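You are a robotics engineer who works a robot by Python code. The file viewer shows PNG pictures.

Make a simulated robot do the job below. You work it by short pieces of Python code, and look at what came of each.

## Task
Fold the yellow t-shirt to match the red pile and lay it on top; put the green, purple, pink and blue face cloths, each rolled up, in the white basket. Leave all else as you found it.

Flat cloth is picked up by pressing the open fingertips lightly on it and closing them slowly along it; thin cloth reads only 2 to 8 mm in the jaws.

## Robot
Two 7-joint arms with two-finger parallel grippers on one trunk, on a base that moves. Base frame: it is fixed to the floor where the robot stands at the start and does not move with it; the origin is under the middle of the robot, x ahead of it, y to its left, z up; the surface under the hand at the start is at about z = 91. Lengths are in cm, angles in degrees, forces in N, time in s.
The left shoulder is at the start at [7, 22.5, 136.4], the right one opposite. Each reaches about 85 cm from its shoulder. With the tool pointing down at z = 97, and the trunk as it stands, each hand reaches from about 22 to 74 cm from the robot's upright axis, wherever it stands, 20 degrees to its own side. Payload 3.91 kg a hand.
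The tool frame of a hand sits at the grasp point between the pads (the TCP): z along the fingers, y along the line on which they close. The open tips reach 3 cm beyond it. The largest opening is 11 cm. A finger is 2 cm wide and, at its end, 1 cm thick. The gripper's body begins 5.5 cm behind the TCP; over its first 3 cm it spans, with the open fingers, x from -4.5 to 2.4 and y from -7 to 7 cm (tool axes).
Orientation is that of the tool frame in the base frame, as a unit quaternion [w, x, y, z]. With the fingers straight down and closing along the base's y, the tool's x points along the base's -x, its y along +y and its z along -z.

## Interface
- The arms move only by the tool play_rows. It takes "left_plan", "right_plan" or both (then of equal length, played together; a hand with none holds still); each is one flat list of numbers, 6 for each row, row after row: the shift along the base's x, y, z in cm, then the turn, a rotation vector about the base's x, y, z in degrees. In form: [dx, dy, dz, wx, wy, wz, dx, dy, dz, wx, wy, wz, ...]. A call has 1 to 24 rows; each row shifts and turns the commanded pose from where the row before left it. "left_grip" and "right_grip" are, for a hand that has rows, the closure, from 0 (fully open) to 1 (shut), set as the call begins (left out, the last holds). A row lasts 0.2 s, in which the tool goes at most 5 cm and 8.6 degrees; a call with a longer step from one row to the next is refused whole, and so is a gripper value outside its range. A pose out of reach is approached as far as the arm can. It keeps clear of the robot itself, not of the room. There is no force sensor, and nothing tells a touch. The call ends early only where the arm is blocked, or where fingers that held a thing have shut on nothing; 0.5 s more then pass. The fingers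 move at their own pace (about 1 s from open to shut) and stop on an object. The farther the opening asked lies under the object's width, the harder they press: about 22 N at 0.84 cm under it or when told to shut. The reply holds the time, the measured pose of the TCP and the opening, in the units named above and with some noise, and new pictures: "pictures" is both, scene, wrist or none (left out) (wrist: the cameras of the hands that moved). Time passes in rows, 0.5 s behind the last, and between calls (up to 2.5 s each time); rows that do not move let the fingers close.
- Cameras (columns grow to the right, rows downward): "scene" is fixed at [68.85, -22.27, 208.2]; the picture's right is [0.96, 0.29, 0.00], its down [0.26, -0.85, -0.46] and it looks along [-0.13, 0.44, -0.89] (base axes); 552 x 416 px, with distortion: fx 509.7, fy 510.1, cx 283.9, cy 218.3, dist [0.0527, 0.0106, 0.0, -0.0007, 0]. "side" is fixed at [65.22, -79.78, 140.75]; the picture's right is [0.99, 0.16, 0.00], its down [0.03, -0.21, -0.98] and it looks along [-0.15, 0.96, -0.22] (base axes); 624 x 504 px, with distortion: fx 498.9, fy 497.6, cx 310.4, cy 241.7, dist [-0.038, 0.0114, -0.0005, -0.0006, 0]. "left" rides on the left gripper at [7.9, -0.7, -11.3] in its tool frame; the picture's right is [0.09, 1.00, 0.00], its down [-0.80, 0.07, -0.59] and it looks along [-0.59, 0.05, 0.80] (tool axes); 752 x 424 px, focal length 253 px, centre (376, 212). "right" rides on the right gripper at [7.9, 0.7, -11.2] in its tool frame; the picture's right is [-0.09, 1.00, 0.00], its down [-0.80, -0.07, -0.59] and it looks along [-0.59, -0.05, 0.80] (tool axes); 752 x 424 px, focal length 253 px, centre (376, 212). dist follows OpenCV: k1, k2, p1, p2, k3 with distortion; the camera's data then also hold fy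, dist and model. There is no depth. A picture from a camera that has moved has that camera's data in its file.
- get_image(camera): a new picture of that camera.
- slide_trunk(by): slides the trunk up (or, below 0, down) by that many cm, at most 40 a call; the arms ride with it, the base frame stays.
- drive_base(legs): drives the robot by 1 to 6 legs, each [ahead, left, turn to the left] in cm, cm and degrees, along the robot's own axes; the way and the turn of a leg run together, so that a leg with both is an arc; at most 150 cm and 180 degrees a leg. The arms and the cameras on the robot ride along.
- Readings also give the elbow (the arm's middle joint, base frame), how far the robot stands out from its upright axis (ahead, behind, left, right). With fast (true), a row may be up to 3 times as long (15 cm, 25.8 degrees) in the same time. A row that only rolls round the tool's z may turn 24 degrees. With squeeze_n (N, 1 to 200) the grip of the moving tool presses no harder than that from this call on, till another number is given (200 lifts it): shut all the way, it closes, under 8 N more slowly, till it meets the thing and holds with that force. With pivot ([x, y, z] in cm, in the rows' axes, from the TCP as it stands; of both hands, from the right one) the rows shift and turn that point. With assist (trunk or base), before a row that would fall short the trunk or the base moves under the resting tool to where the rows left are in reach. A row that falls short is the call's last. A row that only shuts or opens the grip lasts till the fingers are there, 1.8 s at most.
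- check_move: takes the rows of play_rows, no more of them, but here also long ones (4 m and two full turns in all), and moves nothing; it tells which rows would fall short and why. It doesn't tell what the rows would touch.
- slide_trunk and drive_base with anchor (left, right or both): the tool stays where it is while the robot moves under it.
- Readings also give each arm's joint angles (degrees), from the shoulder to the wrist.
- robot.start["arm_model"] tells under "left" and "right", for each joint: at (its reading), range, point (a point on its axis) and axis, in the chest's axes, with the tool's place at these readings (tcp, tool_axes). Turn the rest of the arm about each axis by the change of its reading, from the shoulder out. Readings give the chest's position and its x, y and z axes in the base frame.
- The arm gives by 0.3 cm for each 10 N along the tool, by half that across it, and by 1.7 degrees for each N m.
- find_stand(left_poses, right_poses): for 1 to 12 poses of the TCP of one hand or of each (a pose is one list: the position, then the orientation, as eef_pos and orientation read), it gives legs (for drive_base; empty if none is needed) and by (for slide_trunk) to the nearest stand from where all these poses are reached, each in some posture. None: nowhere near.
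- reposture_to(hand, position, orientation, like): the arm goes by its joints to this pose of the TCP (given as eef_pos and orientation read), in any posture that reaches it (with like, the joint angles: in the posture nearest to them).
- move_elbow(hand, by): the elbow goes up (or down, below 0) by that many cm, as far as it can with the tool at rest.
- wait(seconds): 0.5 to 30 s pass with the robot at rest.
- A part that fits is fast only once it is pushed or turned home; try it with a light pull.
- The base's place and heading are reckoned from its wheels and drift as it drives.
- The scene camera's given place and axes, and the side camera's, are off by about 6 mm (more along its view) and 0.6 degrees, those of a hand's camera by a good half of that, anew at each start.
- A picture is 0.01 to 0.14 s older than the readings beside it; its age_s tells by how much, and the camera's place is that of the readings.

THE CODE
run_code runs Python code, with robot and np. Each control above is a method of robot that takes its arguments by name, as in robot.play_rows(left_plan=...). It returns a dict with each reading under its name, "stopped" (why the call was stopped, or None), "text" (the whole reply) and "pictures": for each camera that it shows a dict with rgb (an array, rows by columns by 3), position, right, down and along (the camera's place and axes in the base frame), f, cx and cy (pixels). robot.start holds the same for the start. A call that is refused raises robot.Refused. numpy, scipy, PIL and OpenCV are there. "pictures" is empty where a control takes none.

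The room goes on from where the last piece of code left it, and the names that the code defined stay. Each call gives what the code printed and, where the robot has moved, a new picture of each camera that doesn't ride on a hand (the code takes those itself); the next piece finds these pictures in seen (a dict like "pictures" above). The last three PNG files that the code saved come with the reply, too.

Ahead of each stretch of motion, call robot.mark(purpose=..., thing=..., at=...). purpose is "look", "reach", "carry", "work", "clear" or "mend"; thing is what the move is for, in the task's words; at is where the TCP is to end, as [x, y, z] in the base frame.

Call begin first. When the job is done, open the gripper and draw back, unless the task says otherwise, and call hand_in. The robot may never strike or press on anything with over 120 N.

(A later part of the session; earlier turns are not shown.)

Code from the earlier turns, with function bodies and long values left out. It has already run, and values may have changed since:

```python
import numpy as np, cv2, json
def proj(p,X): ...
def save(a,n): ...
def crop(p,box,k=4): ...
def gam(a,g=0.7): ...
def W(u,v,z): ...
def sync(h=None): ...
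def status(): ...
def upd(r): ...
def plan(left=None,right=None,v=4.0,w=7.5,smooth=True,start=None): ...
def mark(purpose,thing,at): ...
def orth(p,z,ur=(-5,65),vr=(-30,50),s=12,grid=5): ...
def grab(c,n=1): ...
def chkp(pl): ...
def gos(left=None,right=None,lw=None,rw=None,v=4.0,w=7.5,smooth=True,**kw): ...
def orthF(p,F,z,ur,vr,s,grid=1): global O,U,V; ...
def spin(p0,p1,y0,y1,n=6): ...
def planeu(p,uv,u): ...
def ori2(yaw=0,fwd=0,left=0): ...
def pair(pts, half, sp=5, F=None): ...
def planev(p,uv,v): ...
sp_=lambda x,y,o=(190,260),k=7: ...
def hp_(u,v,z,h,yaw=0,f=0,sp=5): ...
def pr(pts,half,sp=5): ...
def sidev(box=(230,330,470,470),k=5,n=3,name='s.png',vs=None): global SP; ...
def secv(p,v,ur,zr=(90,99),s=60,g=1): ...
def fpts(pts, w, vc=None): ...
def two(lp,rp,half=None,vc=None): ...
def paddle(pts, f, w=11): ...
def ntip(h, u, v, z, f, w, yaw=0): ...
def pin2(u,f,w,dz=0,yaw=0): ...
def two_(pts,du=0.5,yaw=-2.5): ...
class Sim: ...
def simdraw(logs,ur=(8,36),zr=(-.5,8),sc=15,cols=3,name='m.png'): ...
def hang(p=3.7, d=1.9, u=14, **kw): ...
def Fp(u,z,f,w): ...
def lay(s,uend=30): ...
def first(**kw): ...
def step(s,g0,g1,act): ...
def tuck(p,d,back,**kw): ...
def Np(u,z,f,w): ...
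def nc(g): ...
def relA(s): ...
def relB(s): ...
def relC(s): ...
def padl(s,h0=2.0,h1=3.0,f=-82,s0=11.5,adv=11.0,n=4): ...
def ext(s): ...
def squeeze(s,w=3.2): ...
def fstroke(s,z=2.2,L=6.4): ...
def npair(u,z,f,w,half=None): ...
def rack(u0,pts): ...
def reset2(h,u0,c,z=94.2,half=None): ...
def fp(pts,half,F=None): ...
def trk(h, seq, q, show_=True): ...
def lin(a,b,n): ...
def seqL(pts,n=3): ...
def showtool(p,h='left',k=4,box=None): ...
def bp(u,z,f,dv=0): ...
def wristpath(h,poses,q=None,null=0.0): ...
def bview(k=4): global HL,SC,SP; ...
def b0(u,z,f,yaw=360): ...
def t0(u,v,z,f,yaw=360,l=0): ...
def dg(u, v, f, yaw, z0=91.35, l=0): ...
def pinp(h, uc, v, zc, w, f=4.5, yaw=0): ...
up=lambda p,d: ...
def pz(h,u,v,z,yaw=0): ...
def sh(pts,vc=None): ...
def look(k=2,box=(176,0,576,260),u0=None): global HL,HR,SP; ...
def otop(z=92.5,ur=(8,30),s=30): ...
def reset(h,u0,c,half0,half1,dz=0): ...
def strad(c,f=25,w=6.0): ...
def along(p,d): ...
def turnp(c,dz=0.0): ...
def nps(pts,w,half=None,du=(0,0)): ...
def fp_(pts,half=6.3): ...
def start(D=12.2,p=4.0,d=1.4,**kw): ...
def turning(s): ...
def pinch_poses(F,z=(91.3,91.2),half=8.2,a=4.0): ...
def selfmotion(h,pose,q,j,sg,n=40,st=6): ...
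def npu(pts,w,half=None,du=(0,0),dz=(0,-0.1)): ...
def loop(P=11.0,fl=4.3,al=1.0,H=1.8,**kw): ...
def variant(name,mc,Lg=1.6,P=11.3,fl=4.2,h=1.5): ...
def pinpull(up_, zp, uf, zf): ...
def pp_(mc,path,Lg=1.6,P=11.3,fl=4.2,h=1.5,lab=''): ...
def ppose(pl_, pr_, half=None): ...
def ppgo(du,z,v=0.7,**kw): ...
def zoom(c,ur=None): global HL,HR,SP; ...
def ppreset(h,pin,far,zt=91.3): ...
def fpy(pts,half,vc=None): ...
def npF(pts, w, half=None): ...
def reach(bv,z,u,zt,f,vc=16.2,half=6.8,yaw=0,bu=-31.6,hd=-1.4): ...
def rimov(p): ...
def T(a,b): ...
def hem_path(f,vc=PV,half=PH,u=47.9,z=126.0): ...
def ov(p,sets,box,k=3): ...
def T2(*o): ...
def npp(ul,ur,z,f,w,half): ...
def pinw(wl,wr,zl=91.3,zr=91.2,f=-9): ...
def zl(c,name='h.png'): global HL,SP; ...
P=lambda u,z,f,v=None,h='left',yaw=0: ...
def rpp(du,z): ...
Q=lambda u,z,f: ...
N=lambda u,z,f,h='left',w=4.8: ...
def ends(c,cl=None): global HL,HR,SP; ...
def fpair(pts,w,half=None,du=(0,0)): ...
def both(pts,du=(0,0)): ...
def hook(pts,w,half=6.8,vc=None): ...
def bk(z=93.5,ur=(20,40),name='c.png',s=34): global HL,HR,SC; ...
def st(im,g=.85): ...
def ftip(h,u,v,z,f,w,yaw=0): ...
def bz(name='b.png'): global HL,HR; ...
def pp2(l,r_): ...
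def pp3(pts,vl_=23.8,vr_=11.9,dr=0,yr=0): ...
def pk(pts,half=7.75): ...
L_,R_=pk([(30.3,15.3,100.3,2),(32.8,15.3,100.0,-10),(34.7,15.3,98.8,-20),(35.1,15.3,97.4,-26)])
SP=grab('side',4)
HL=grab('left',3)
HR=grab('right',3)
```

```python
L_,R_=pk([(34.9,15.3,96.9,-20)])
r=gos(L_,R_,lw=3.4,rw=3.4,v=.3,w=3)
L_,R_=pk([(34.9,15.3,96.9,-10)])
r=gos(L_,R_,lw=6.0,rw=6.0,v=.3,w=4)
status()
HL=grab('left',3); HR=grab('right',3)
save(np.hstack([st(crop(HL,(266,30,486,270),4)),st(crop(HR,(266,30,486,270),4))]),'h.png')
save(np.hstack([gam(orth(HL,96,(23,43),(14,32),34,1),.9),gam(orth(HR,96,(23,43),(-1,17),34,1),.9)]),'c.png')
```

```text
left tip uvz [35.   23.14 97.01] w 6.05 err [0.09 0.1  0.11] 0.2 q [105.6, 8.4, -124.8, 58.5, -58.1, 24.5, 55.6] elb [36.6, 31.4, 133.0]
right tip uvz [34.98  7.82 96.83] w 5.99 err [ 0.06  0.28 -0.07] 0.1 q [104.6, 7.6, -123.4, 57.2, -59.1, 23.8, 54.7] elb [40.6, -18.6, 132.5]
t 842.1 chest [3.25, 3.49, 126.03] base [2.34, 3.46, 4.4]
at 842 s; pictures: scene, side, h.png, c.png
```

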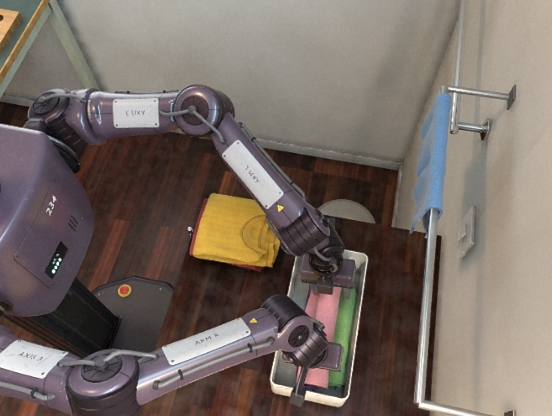

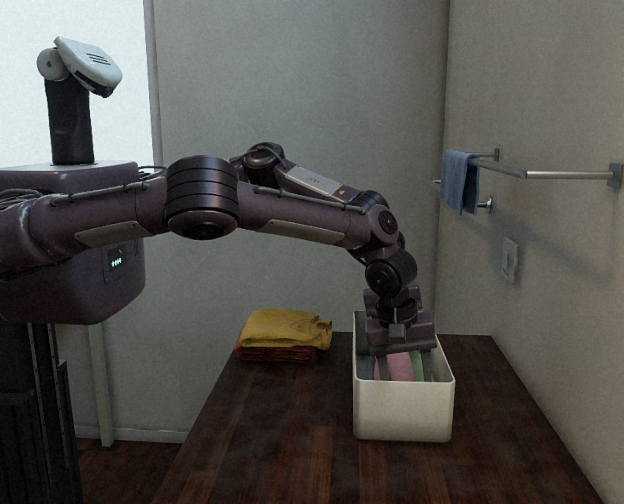

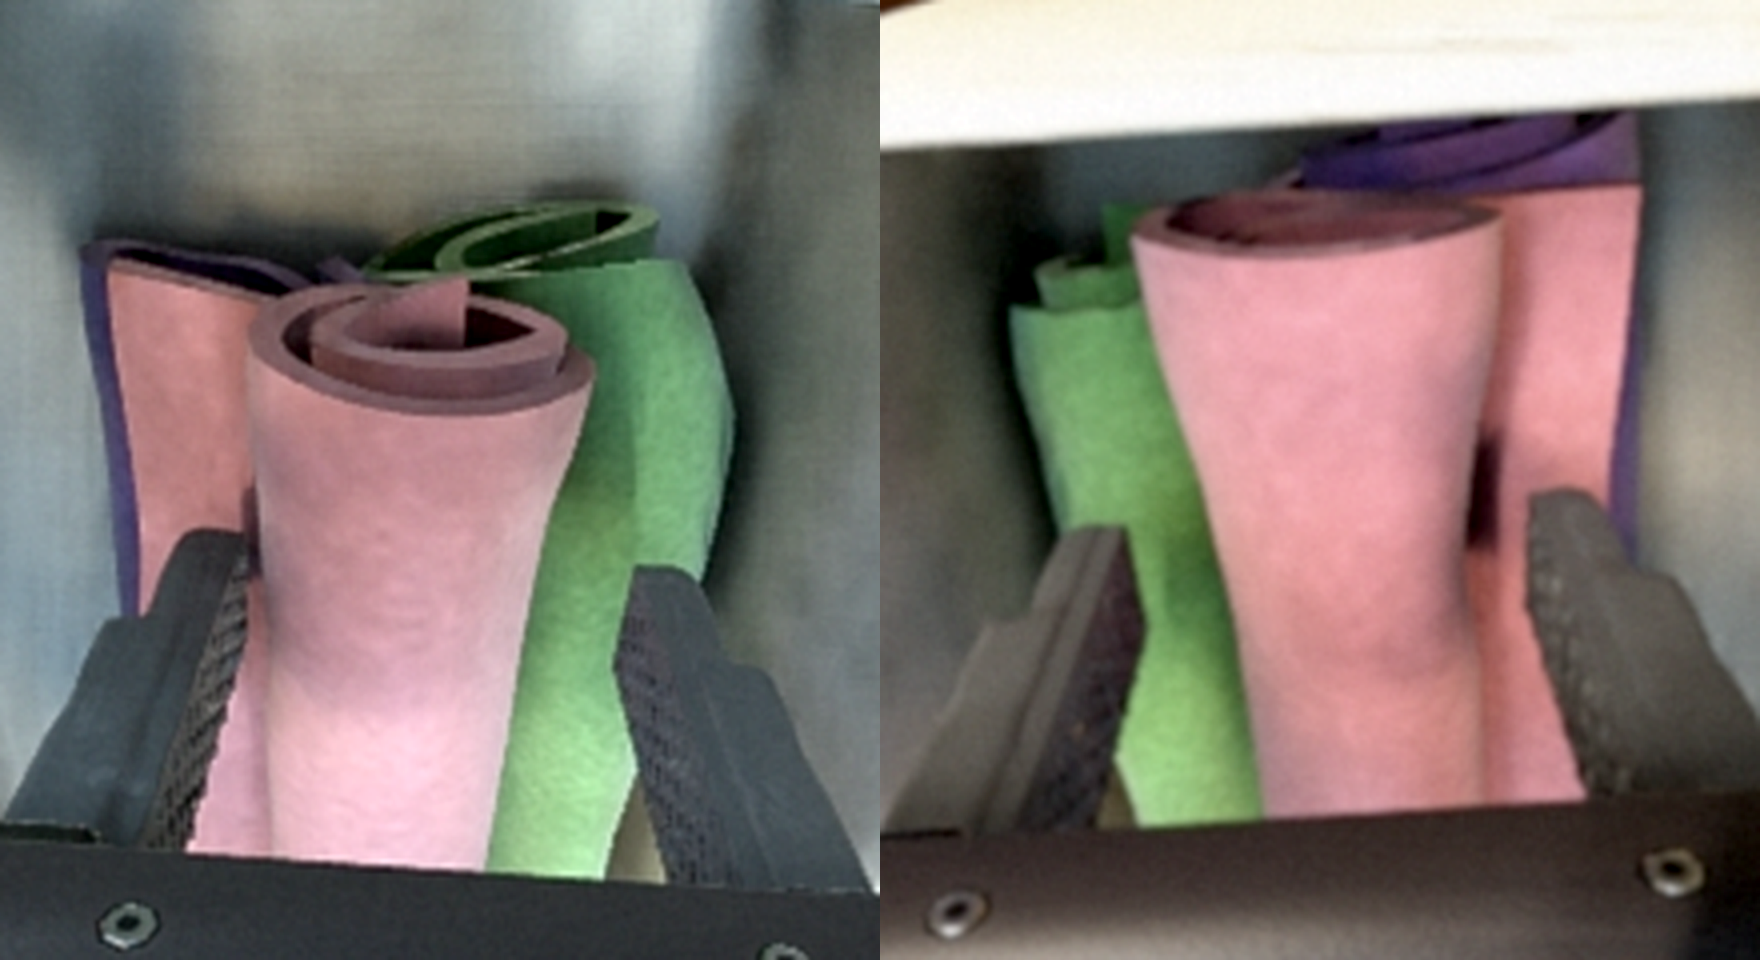

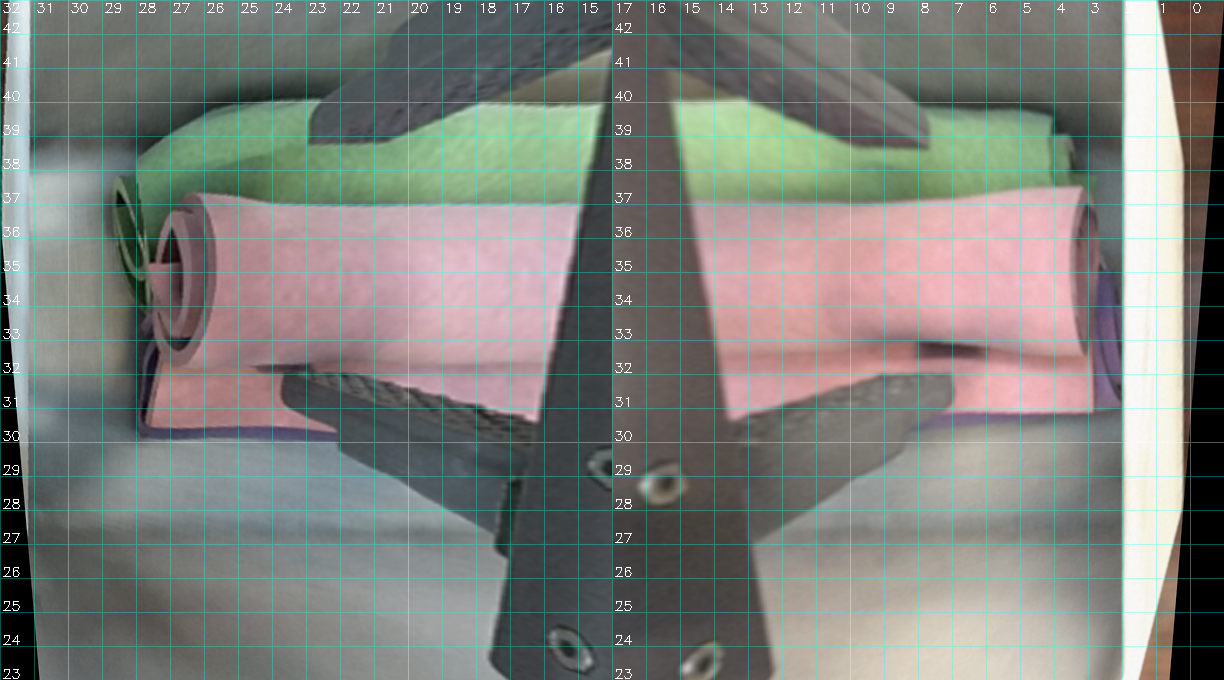

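```python
def opair(pts,w,half=7.5,vc=15.8):
    o=[(u-(w/2+1)*np.cos(np.radians(f)),vc,z+(w/2+1)*np.sin(np.radians(f)),f) for u,z,f in pts]
    return pair(o,half)
mark('clear','pink face cloth',W(31,15.5,105))
L_,R_=pk([(34.4,15.3,101,-10),(31.5,15.5,105,-10)])
r=gos(L_,R_,v=2.5,w=5)
bk(z=96,ur=(23,43))
mark('reach','white basket',W(22,15.8,96))
L_,R_=opair([(27.5,105.5,-10),(24.4,103.3,-10),(24.3,96.5,-12)],2)
r=gos(L_,R_,lw=2,rw=2,v=3,w=5)
status()
```

```text
left tip uvz [22.34 23.43 96.15] w 2.03 err [-0.02  0.14  0.06] 0.2 q [111.8, 25.5, -120.7, 98.9, -57.6, 6.1, 72.8] elb [33.1, 39.7, 135.3]
right tip uvz [22.37  8.54 96.03] w 2.0 err [ 0.02  0.24 -0.06] 0.1 q [110.0, 22.9, -118.5, 96.9, -59.2, 5.6, 73.3] elb [38.8, -26.5, 134.8]
t 845.6 chest [3.11, 3.47, 125.94] base [2.34, 3.46, 4.4]
at 846 s; pictures: scene, side, c.png, b.png
```

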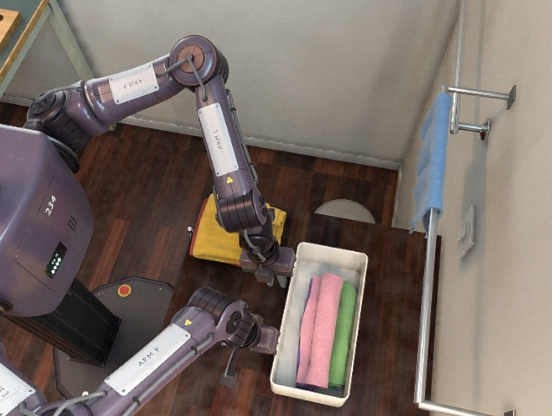

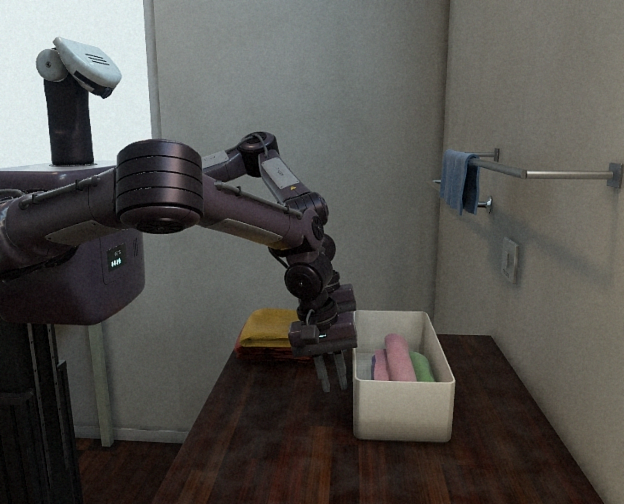

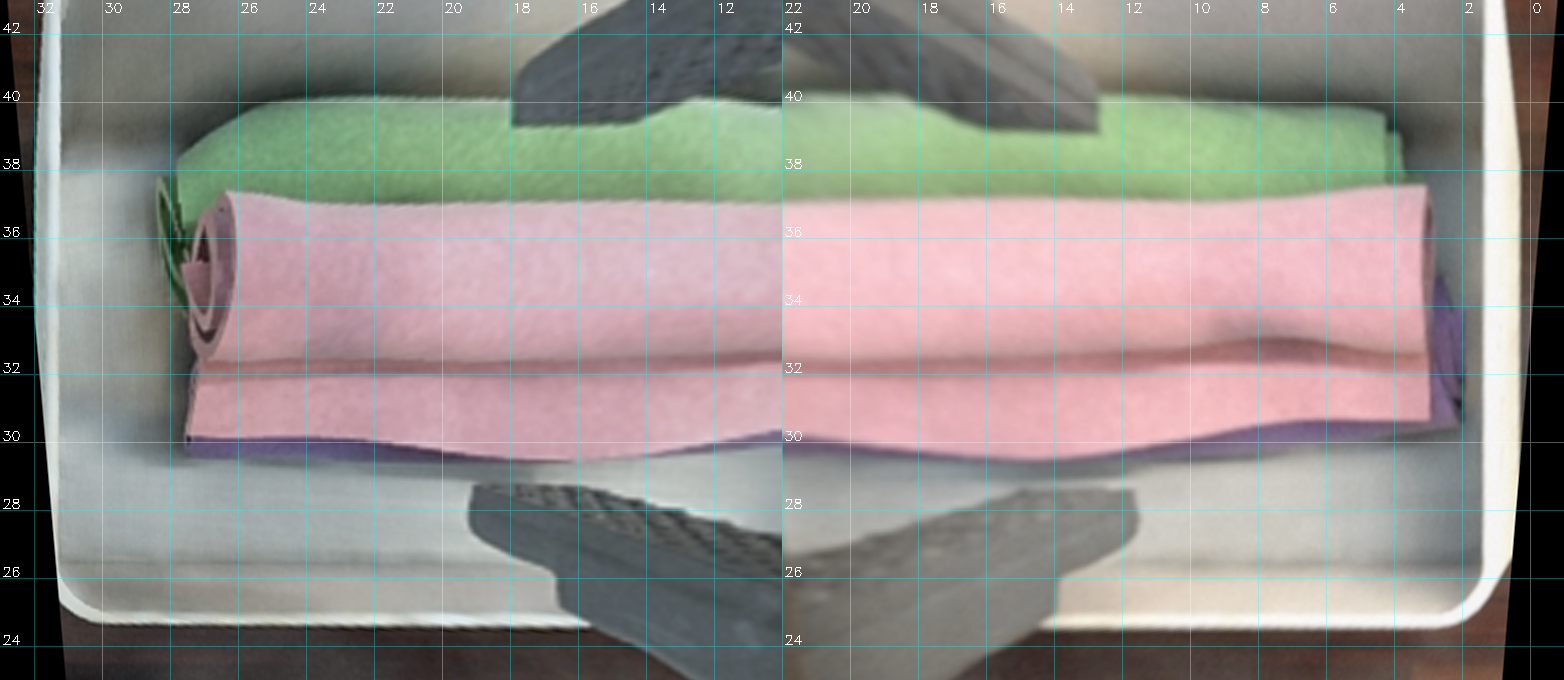

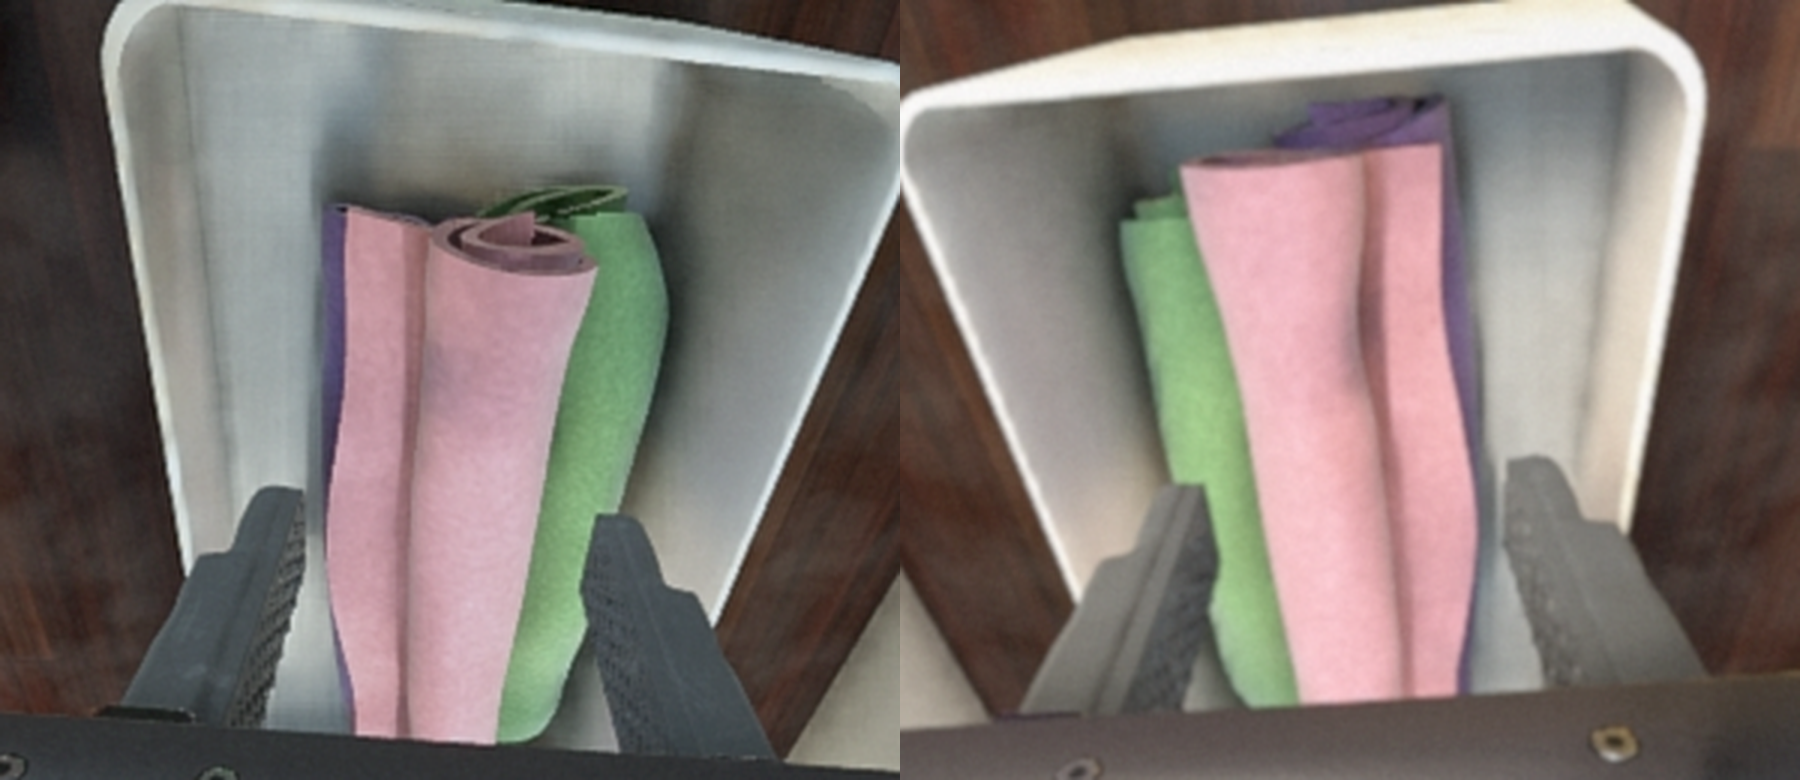

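```python
SP=grab('side',5); SC=grab('scene',4)
save(np.hstack([secv(SP,26.5,(25,43),(91,103),48),secv(SP,15,(25,43),(91,103),48)]),'a.png')
save(np.hstack([gam(orth(SC,96,(24,43),(0,32),30,2),.9),st(crop(SC,(285,365,355,405),12),.8)[:, :][:570] if False else np.zeros((570,10,3),np.uint8)]),'c.png')
save(st(crop(SC,(280,360,360,410),14),.7),'b.png')
```

```text
at 846 s; pictures: a.png, c.png, b.png
```

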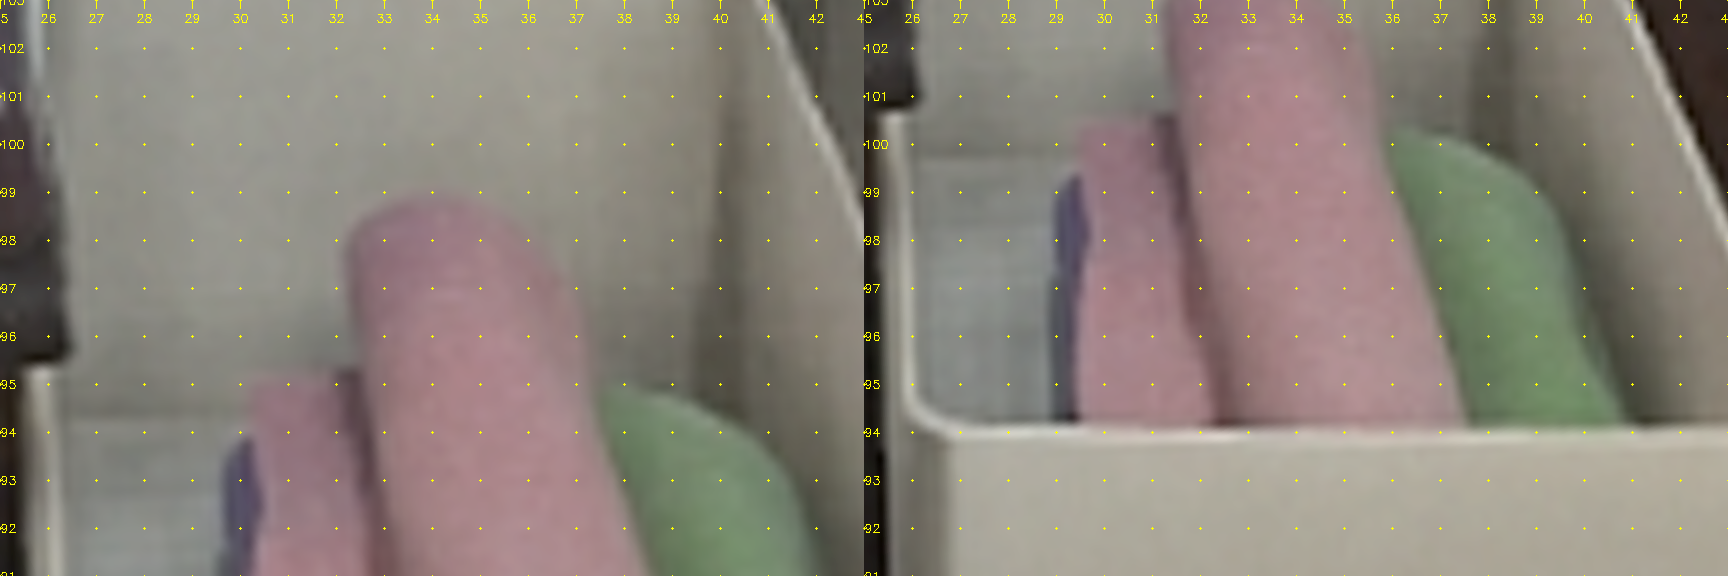

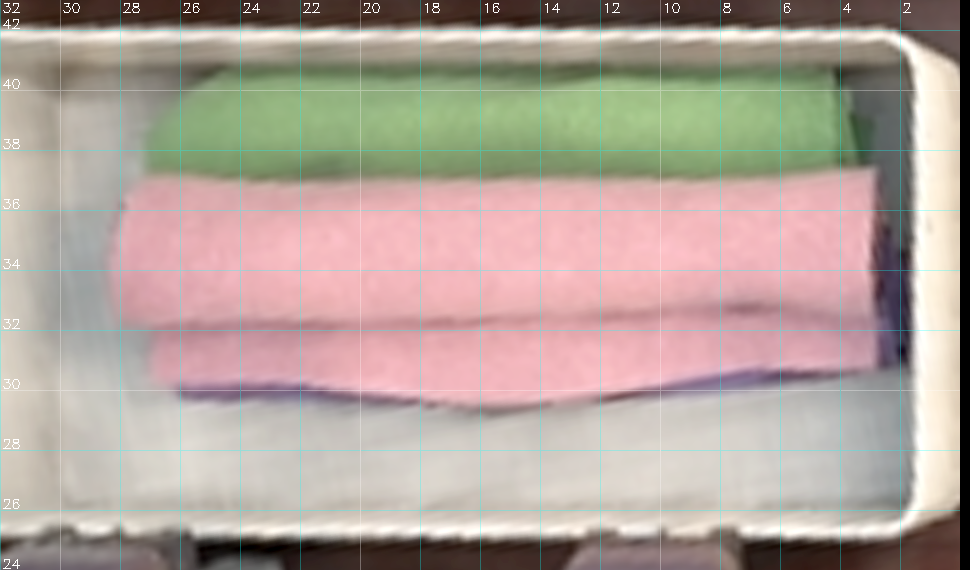

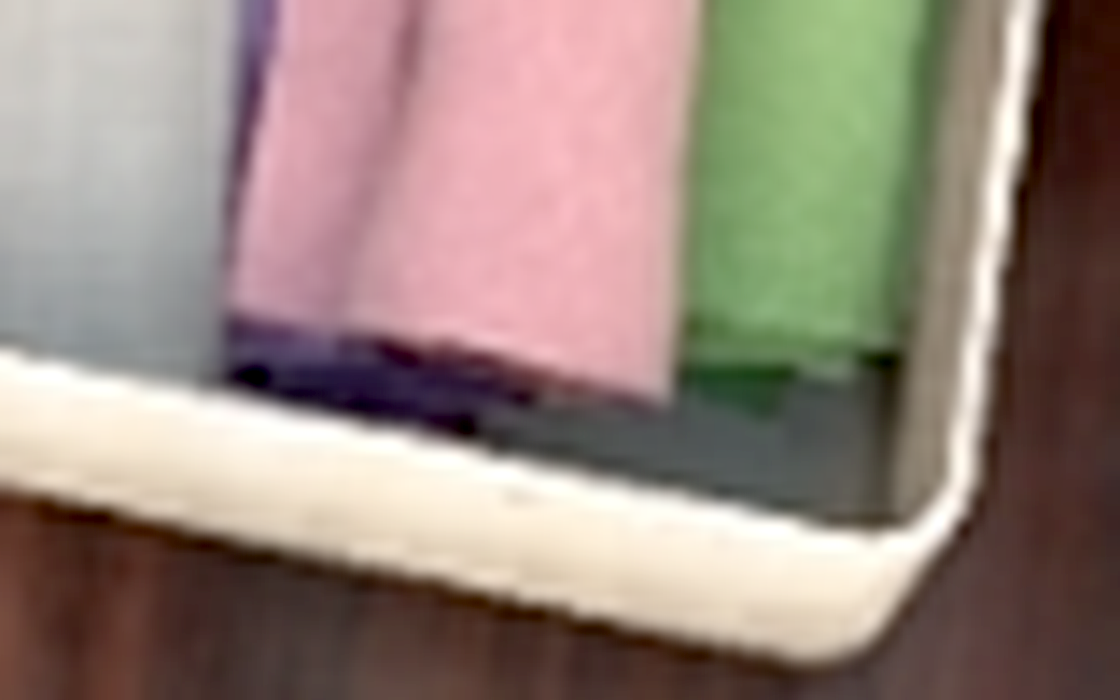

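```python
mark('mend','pink face cloth',W(34.8,15.3,96))
L_,R_=pk([(22.3,15.7,101.5,-10),(25,15.5,105,-8),(32,15.3,104.3,-5),(34.6,15.3,100,-4)])
r=gos(L_,R_,lw=6.2,rw=6.2,v=3,w=5)
L_,R_=pp2([(34.65,23.0,96.1,-4,0)],[(35.0,7.5,95.9,-4,0)])
r=gos(L_,R_,v=1.5,w=5)
status(); bz()
```

```text
left tip uvz [34.81 23.14 96.13] w 6.23 err [0.13 0.15 0.03] 0.4 q [102.8, 2.8, -127.6, 47.3, -62.0, 33.8, 50.8] elb [37.3, 28.5, 131.4]
right tip uvz [35.03  7.76 95.83] w 6.17 err [ 0.01  0.26 -0.07] 0.2 q [101.2, 0.3, -127.6, 43.0, -63.3, 35.0, 48.8] elb [40.7, -14.8, 130.6]
t 849.7 chest [3.23, 3.47, 125.95] base [2.34, 3.46, 4.4]
at 850 s; pictures: scene, side, b.png
```

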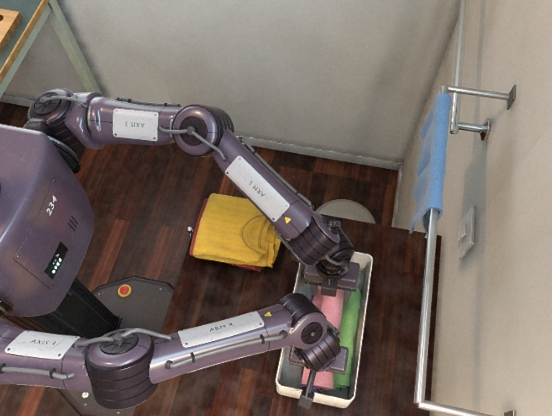

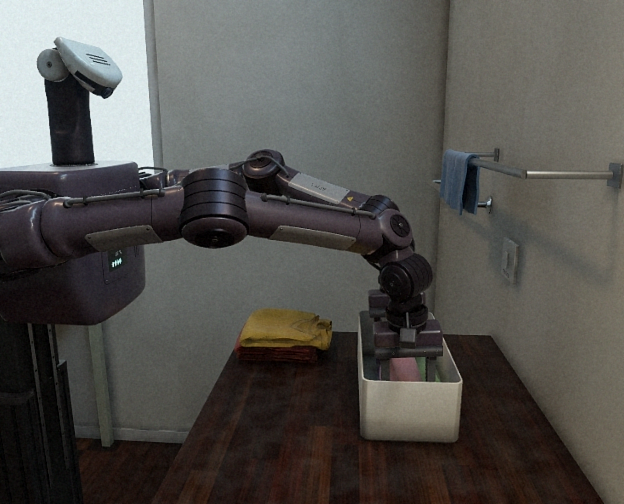

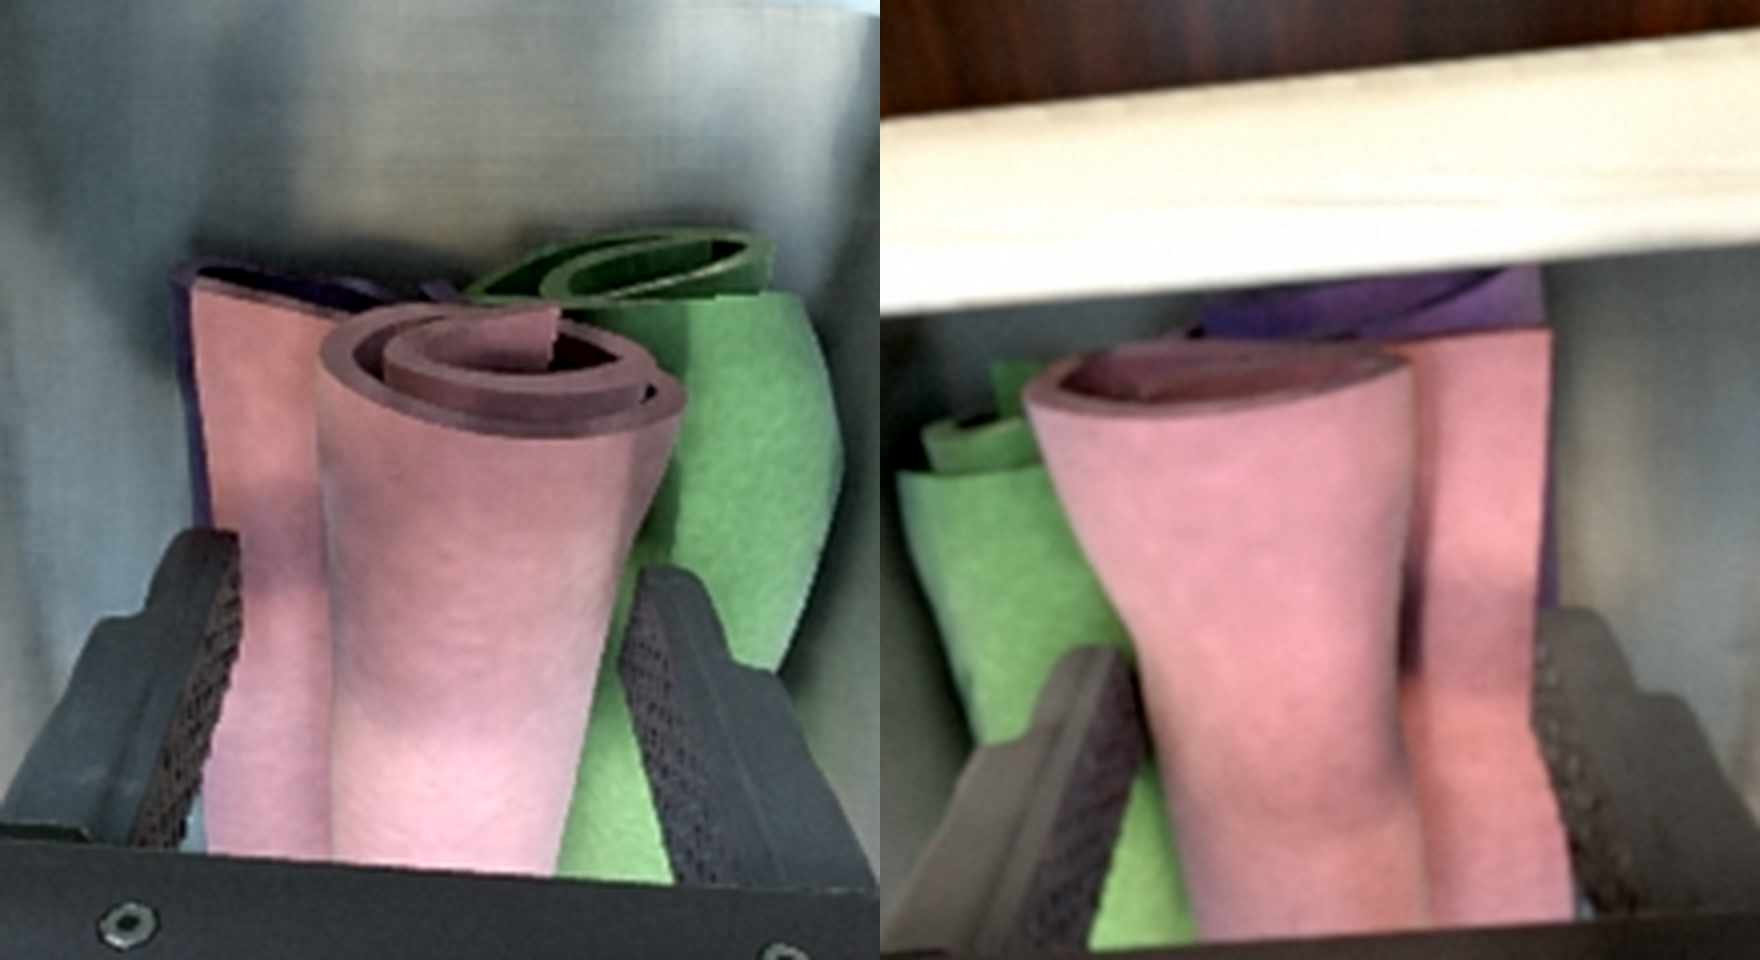

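```python
L_,R_=pp2([(35.5,23.0,96.0,-4,0)],[(35.8,7.5,95.8,-4,0)])
r=gos(L_,R_,v=1)
L_,R_=pp2([(35.55,23.0,95.85,-4,0)],[(35.8,7.5,95.6,-4,0)])
r=gos(L_,R_,lw=2,rw=2,v=.08)
status(); bz('a.png')
mark('carry','pink face cloth',W(15,8,93.3))
L_,R_=pk([(35.2,15.25,100,-5),(34,15.0,107,-5),(31,14,112,-4)])
r=gos(L_,R_,v=2.5,w=5)
status()
SP=grab('side',4); HL=grab('left',3); HR=grab('right',3)
save(np.hstack([secv(SP,2,(24,40),(98,118),36),st(crop(HL,(286,60,466,300),3)),st(crop(HR,(286,60,466,300),3))]),'h.png')
```

```text
left tip uvz [35.71 23.09 95.93] w 2.02 err [0.14 0.1  0.08] 0.3 q [101.4, 0.0, -129.7, 41.9, -61.8, 36.8, 49.2] elb [37.5, 27.1, 130.7]
right tip uvz [35.83  7.7  95.54] w 2.0 err [ 0.01  0.2  -0.06] 0.4 q [100.0, -1.6, -129.3, 38.7, -62.8, 37.2, 47.5] elb [40.6, -13.8, 129.9]
t 853.6 chest [3.24, 3.47, 125.95] base [2.34, 3.46, 4.4]
left tip uvz [ 31.03  21.94 112.04] w 2.02 err [0.   0.2  0.04] 0.4 q [121.9, 5.5, -124.1, 58.1, -73.3, 42.4, 51.9] elb [33.7, 29.6, 140.9]
right tip uvz [ 31.01   6.43 111.95] w 2.0 err [-0.02  0.18 -0.05] 0.3 q [122.2, 7.6, -124.7, 59.4, -73.6, 42.2, 50.0] elb [37.3, -18.9, 141.0]
t 856.6 chest [3.2, 3.46, 125.98] base [2.33, 3.46, 4.4]
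at 857 s; pictures: scene, side, a.png, h.png
```

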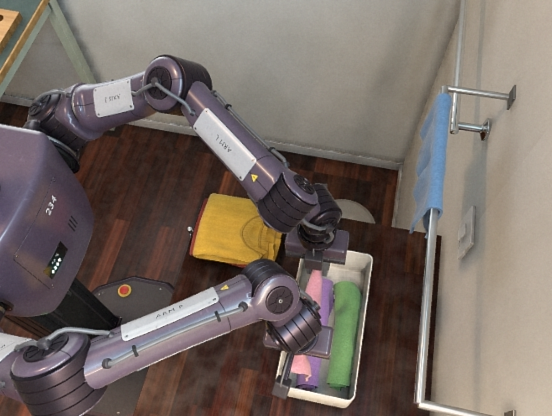

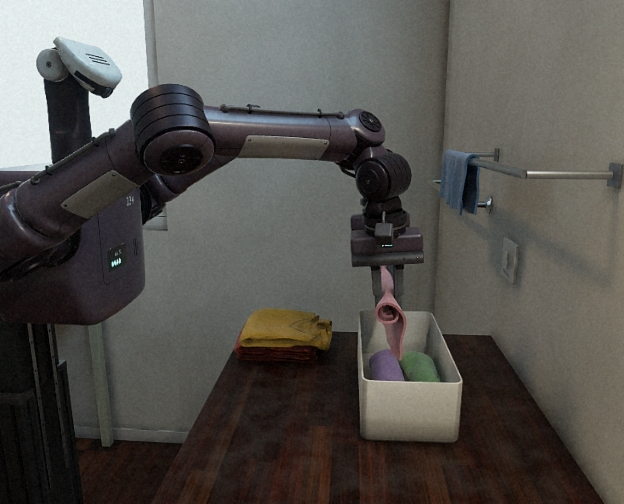

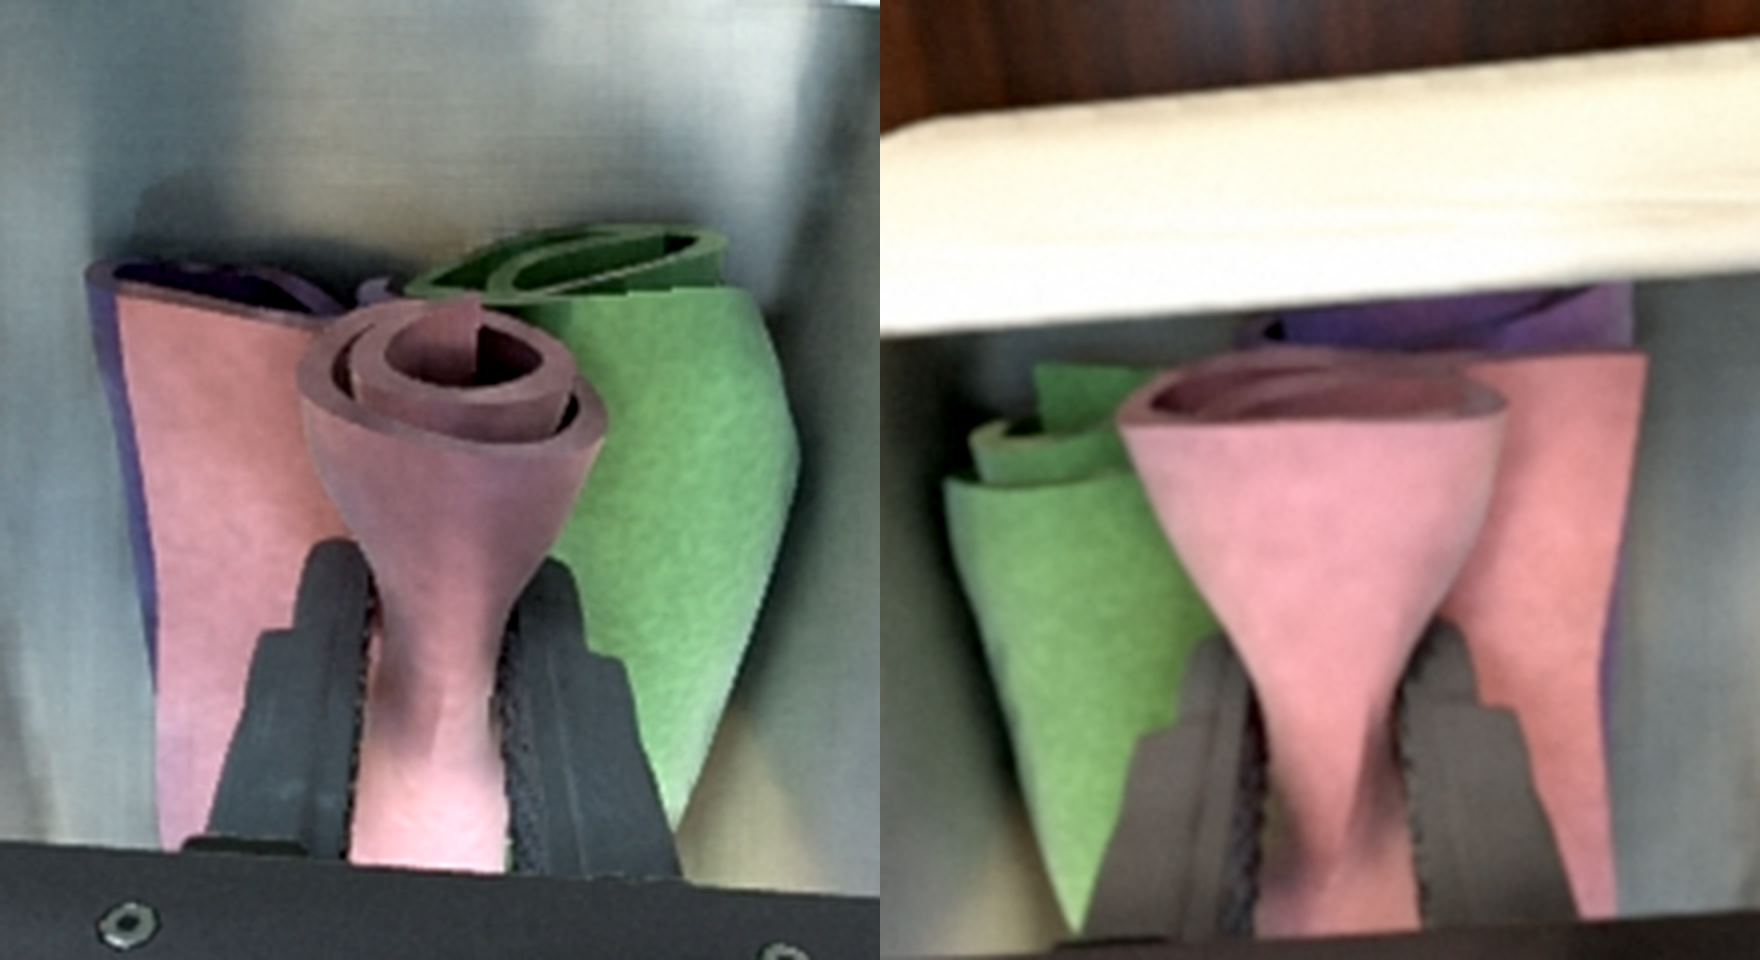

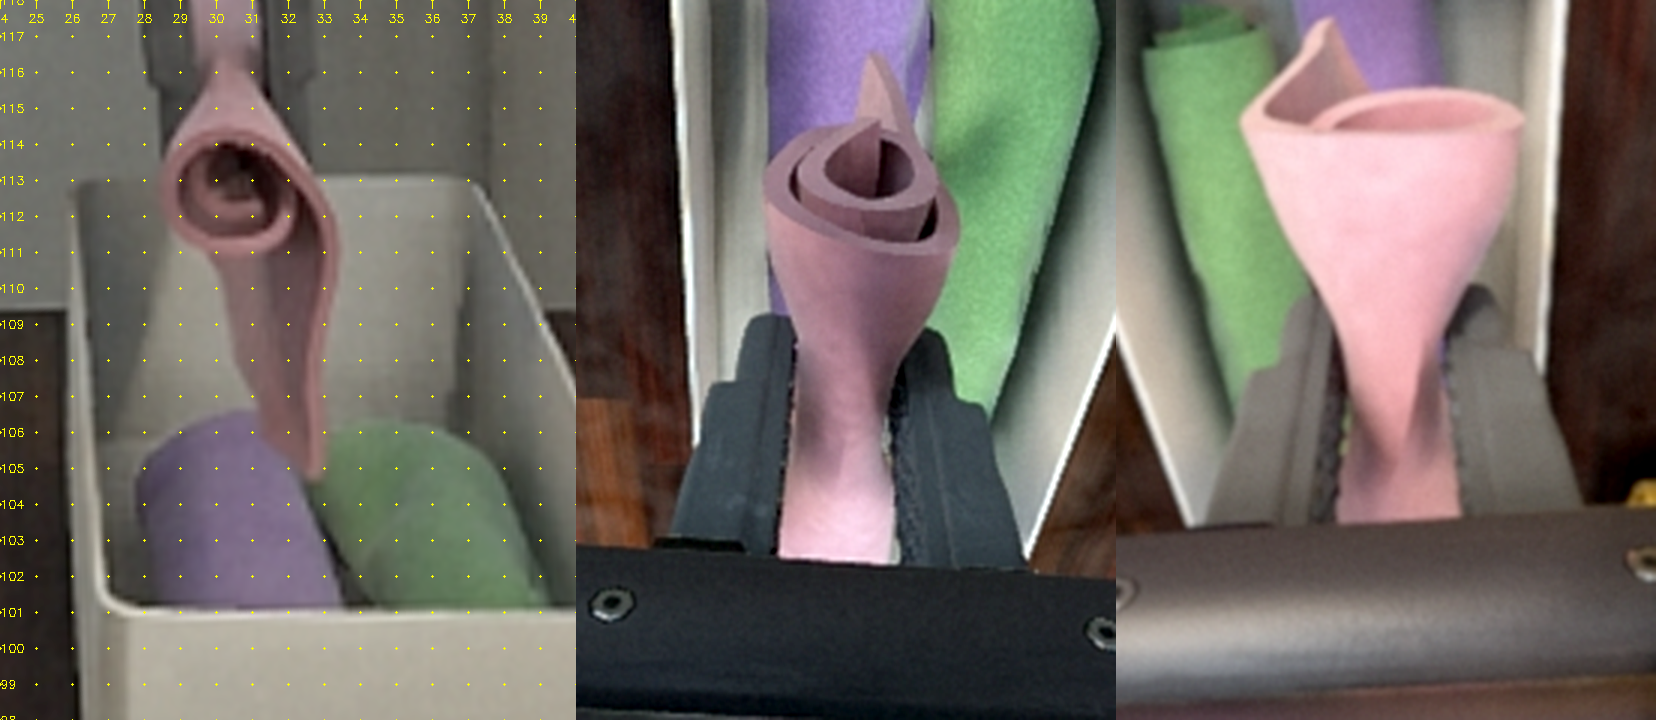

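```python
r=upd(robot.slide_trunk(by=10.5)); sync(); status()
VC=7.0; HALF=7.75; vl,vr=VC+HALF,VC-HALF
for uend,fend in[(16.5,-58),(17,-58),(17,-55),(18,-58)]:
    pts=[(22,9.5,113,0),(13.5,VC,103,6),(uend-5,VC,98.8,8),(uend-3.7,VC,96.8,5),(uend-1.9,VC,94.6,-5),(uend-.9,VC,93.4,-25),(uend,VC,93.3,fend)]
    L_,R_=pk(pts); pl=plan(L_,R_,2.5,5.5); print(uend,fend,len(pl['left']),chkp(pl))
```

```text
left tip uvz [ 31.12  21.93 122.47] w 2.02 err [0. 0. 0.] 0.0 q [122.0, 5.2, -124.5, 57.8, -73.4, 42.9, 51.7] elb [33.7, 29.4, 151.4]
right tip uvz [ 31.04   6.46 122.38] w 2.0 err [0. 0. 0.] 0.0 q [122.4, 7.7, -124.8, 59.7, -73.3, 42.3, 50.3] elb [37.2, -18.9, 151.5]
t 859.2 chest [3.3, 3.47, 136.4] base [2.33, 3.46, 4.4]
16.5 -58 27 True
17 -58 27 True
17 -55 26 True
18 -58 26 True
at 859 s; pictures: scene, side
```

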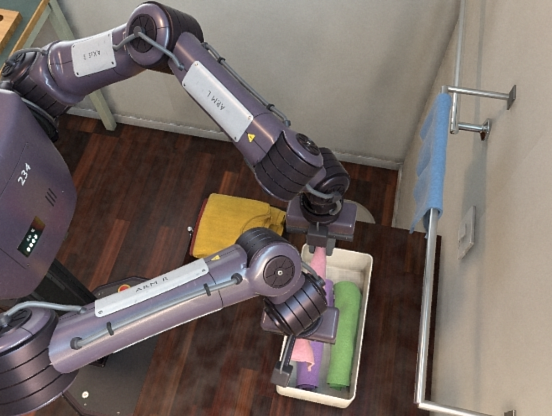

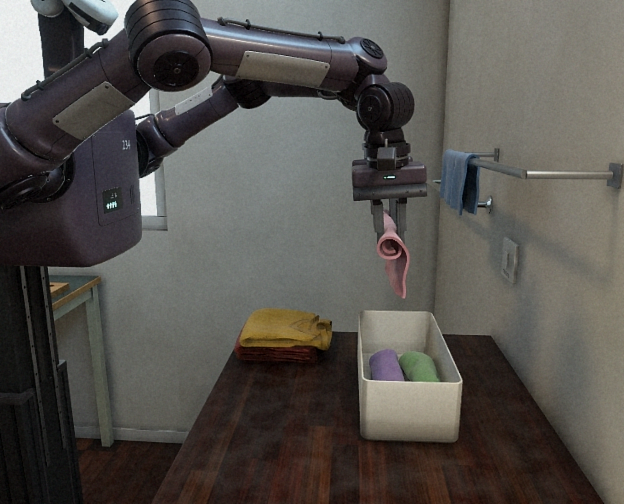

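```python
uend=16.8
mark('mend','pink face cloth',W(uend,VC,93.3))
L_,R_=pk([(22,9.5,113,0),(13.3,VC,103.5,6),(uend-5.2,VC,99.5,8)])
r=gos(L_,R_,v=3.5,w=5.5)
L_,R_=pk([(uend-4.0,VC,97,6),(uend-2.1,VC,94.7,-3),(uend-1.0,VC,93.3,-25),(uend,VC,93.3,-58)])
r=gos(L_,R_,v=1.2,w=5.5)
status()
def ends(c,cl=None):
    global HL,HR,SP
    cl=c if cl is None else cl
    HL=grab('left',3); HR=grab('right',3); SP=grab('side',4)
    a=secv(SP,VC-12.1,(c-4,c+4),(89,97),70)
    out=[a[:560]]
    for p,v,cc in((HL,VC+12,cl),(HR,VC-12.1,c)):
        x,y=np.array(proj(p,np.array([W(cc,v,92.6)])))[0].astype(int)
        out.append(gam(crop(p,(x-70,y-35,x+70,y+105),4),.75)[:560])
    save(np.hstack(out),'h.png')
ends(16.3)
```

```text
left tip uvz [16.72 14.66 93.41] w 2.0 err [-0.07 -0.09  0.11] 0.1 q [82.5, 0.9, -133.2, 100.7, -52.5, -73.1, 98.0] elb [37.4, 27.6, 131.2]
right tip uvz [16.74 -0.79 93.38] w 2.0 err [-0.05 -0.03  0.09] 0.4 q [71.5, 44.1, -142.1, 112.9, 52.4, -56.4, -10.9] elb [33.4, -36.8, 127.9]
t 866.4 chest [3.04, 3.28, 136.49] base [2.34, 3.46, 4.4]
at 866 s; pictures: scene, side, h.png
```

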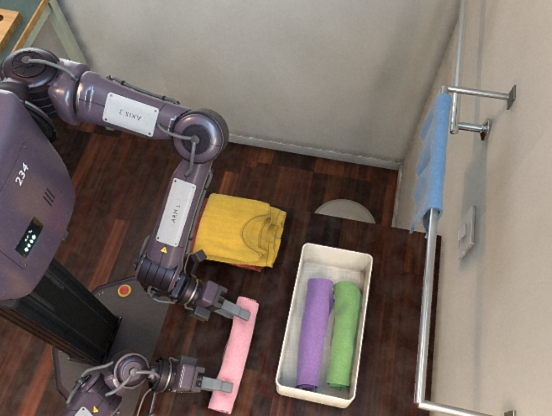

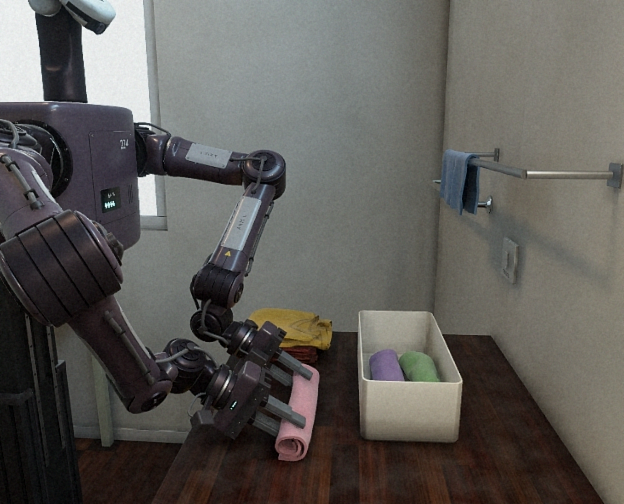

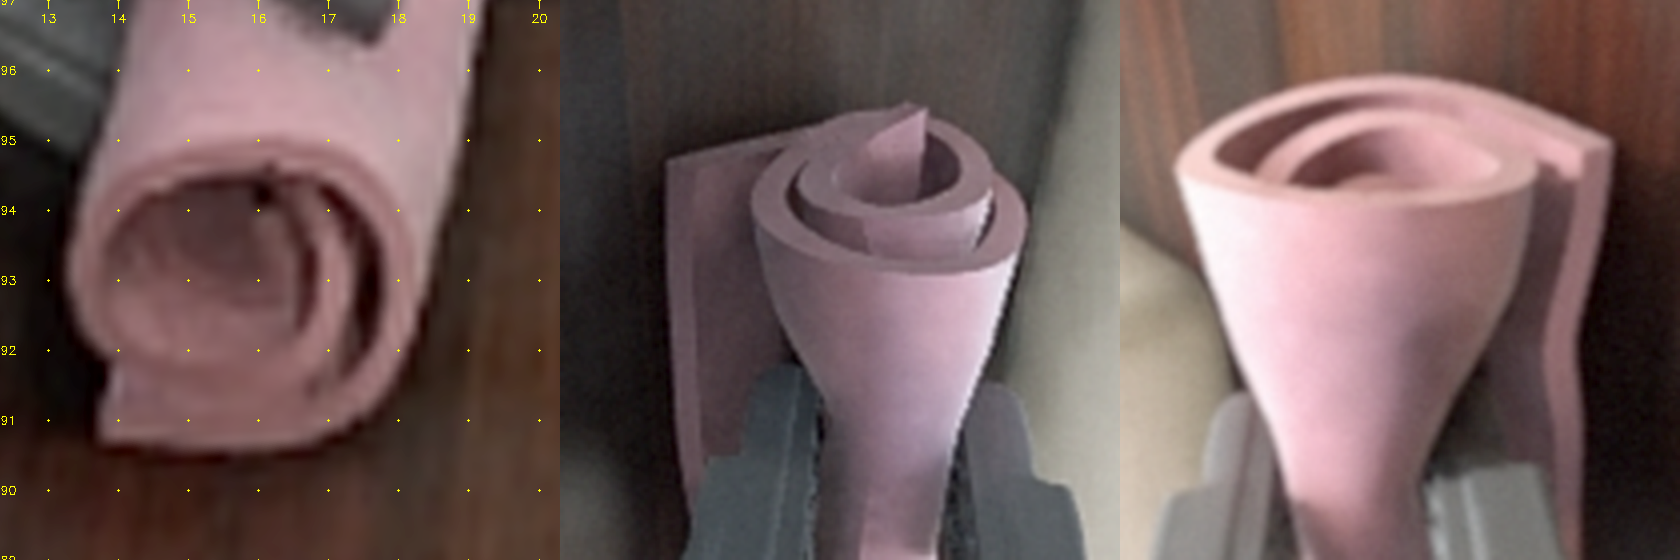

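```python
k=15.7
mark('mend','pink face cloth',W(16.5,vl,92.9))
r=gos([N(k,91.95,-58),N(k-.4,92.1,-57),N(k-2.1,92.55,-53),N(k-3.1,93.9,-44)],None,lw=4.8,v=1,w=6)
r=gos([P(16.2,97.4,-26),P(17,97.8,-8),P(17.5,97.3,8),P(17.7,96.2,19)],None,lw=6.4,v=1.5,w=7.5)
status(); ends(16.3,17)
save(np.hstack([orth(HL,92.8,(9,27),(6,23),36,2),orth(HL,91.4,(9,27),(6,23),36,2)]),'c.png')
```

```text
left tip uvz [17.67 14.64 96.23] w 6.39 err [-0.02 -0.13  0.03] 0.3 q [88.7, -2.1, -117.5, 53.4, -73.1, 33.3, 57.0] elb [37.8, 25.8, 134.8]
right tip uvz [16.83 -0.77 93.39] w 2.0 err [ 0.03 -0.01  0.1 ] 0.4 q [71.5, 44.0, -142.2, 112.9, 52.8, -56.5, -11.2] elb [33.4, -36.8, 127.8]
t 871.4 chest [3.12, 3.29, 136.42] base [2.33, 3.46, 4.4]
at 871 s; pictures: scene, side, h.png, c.png
```

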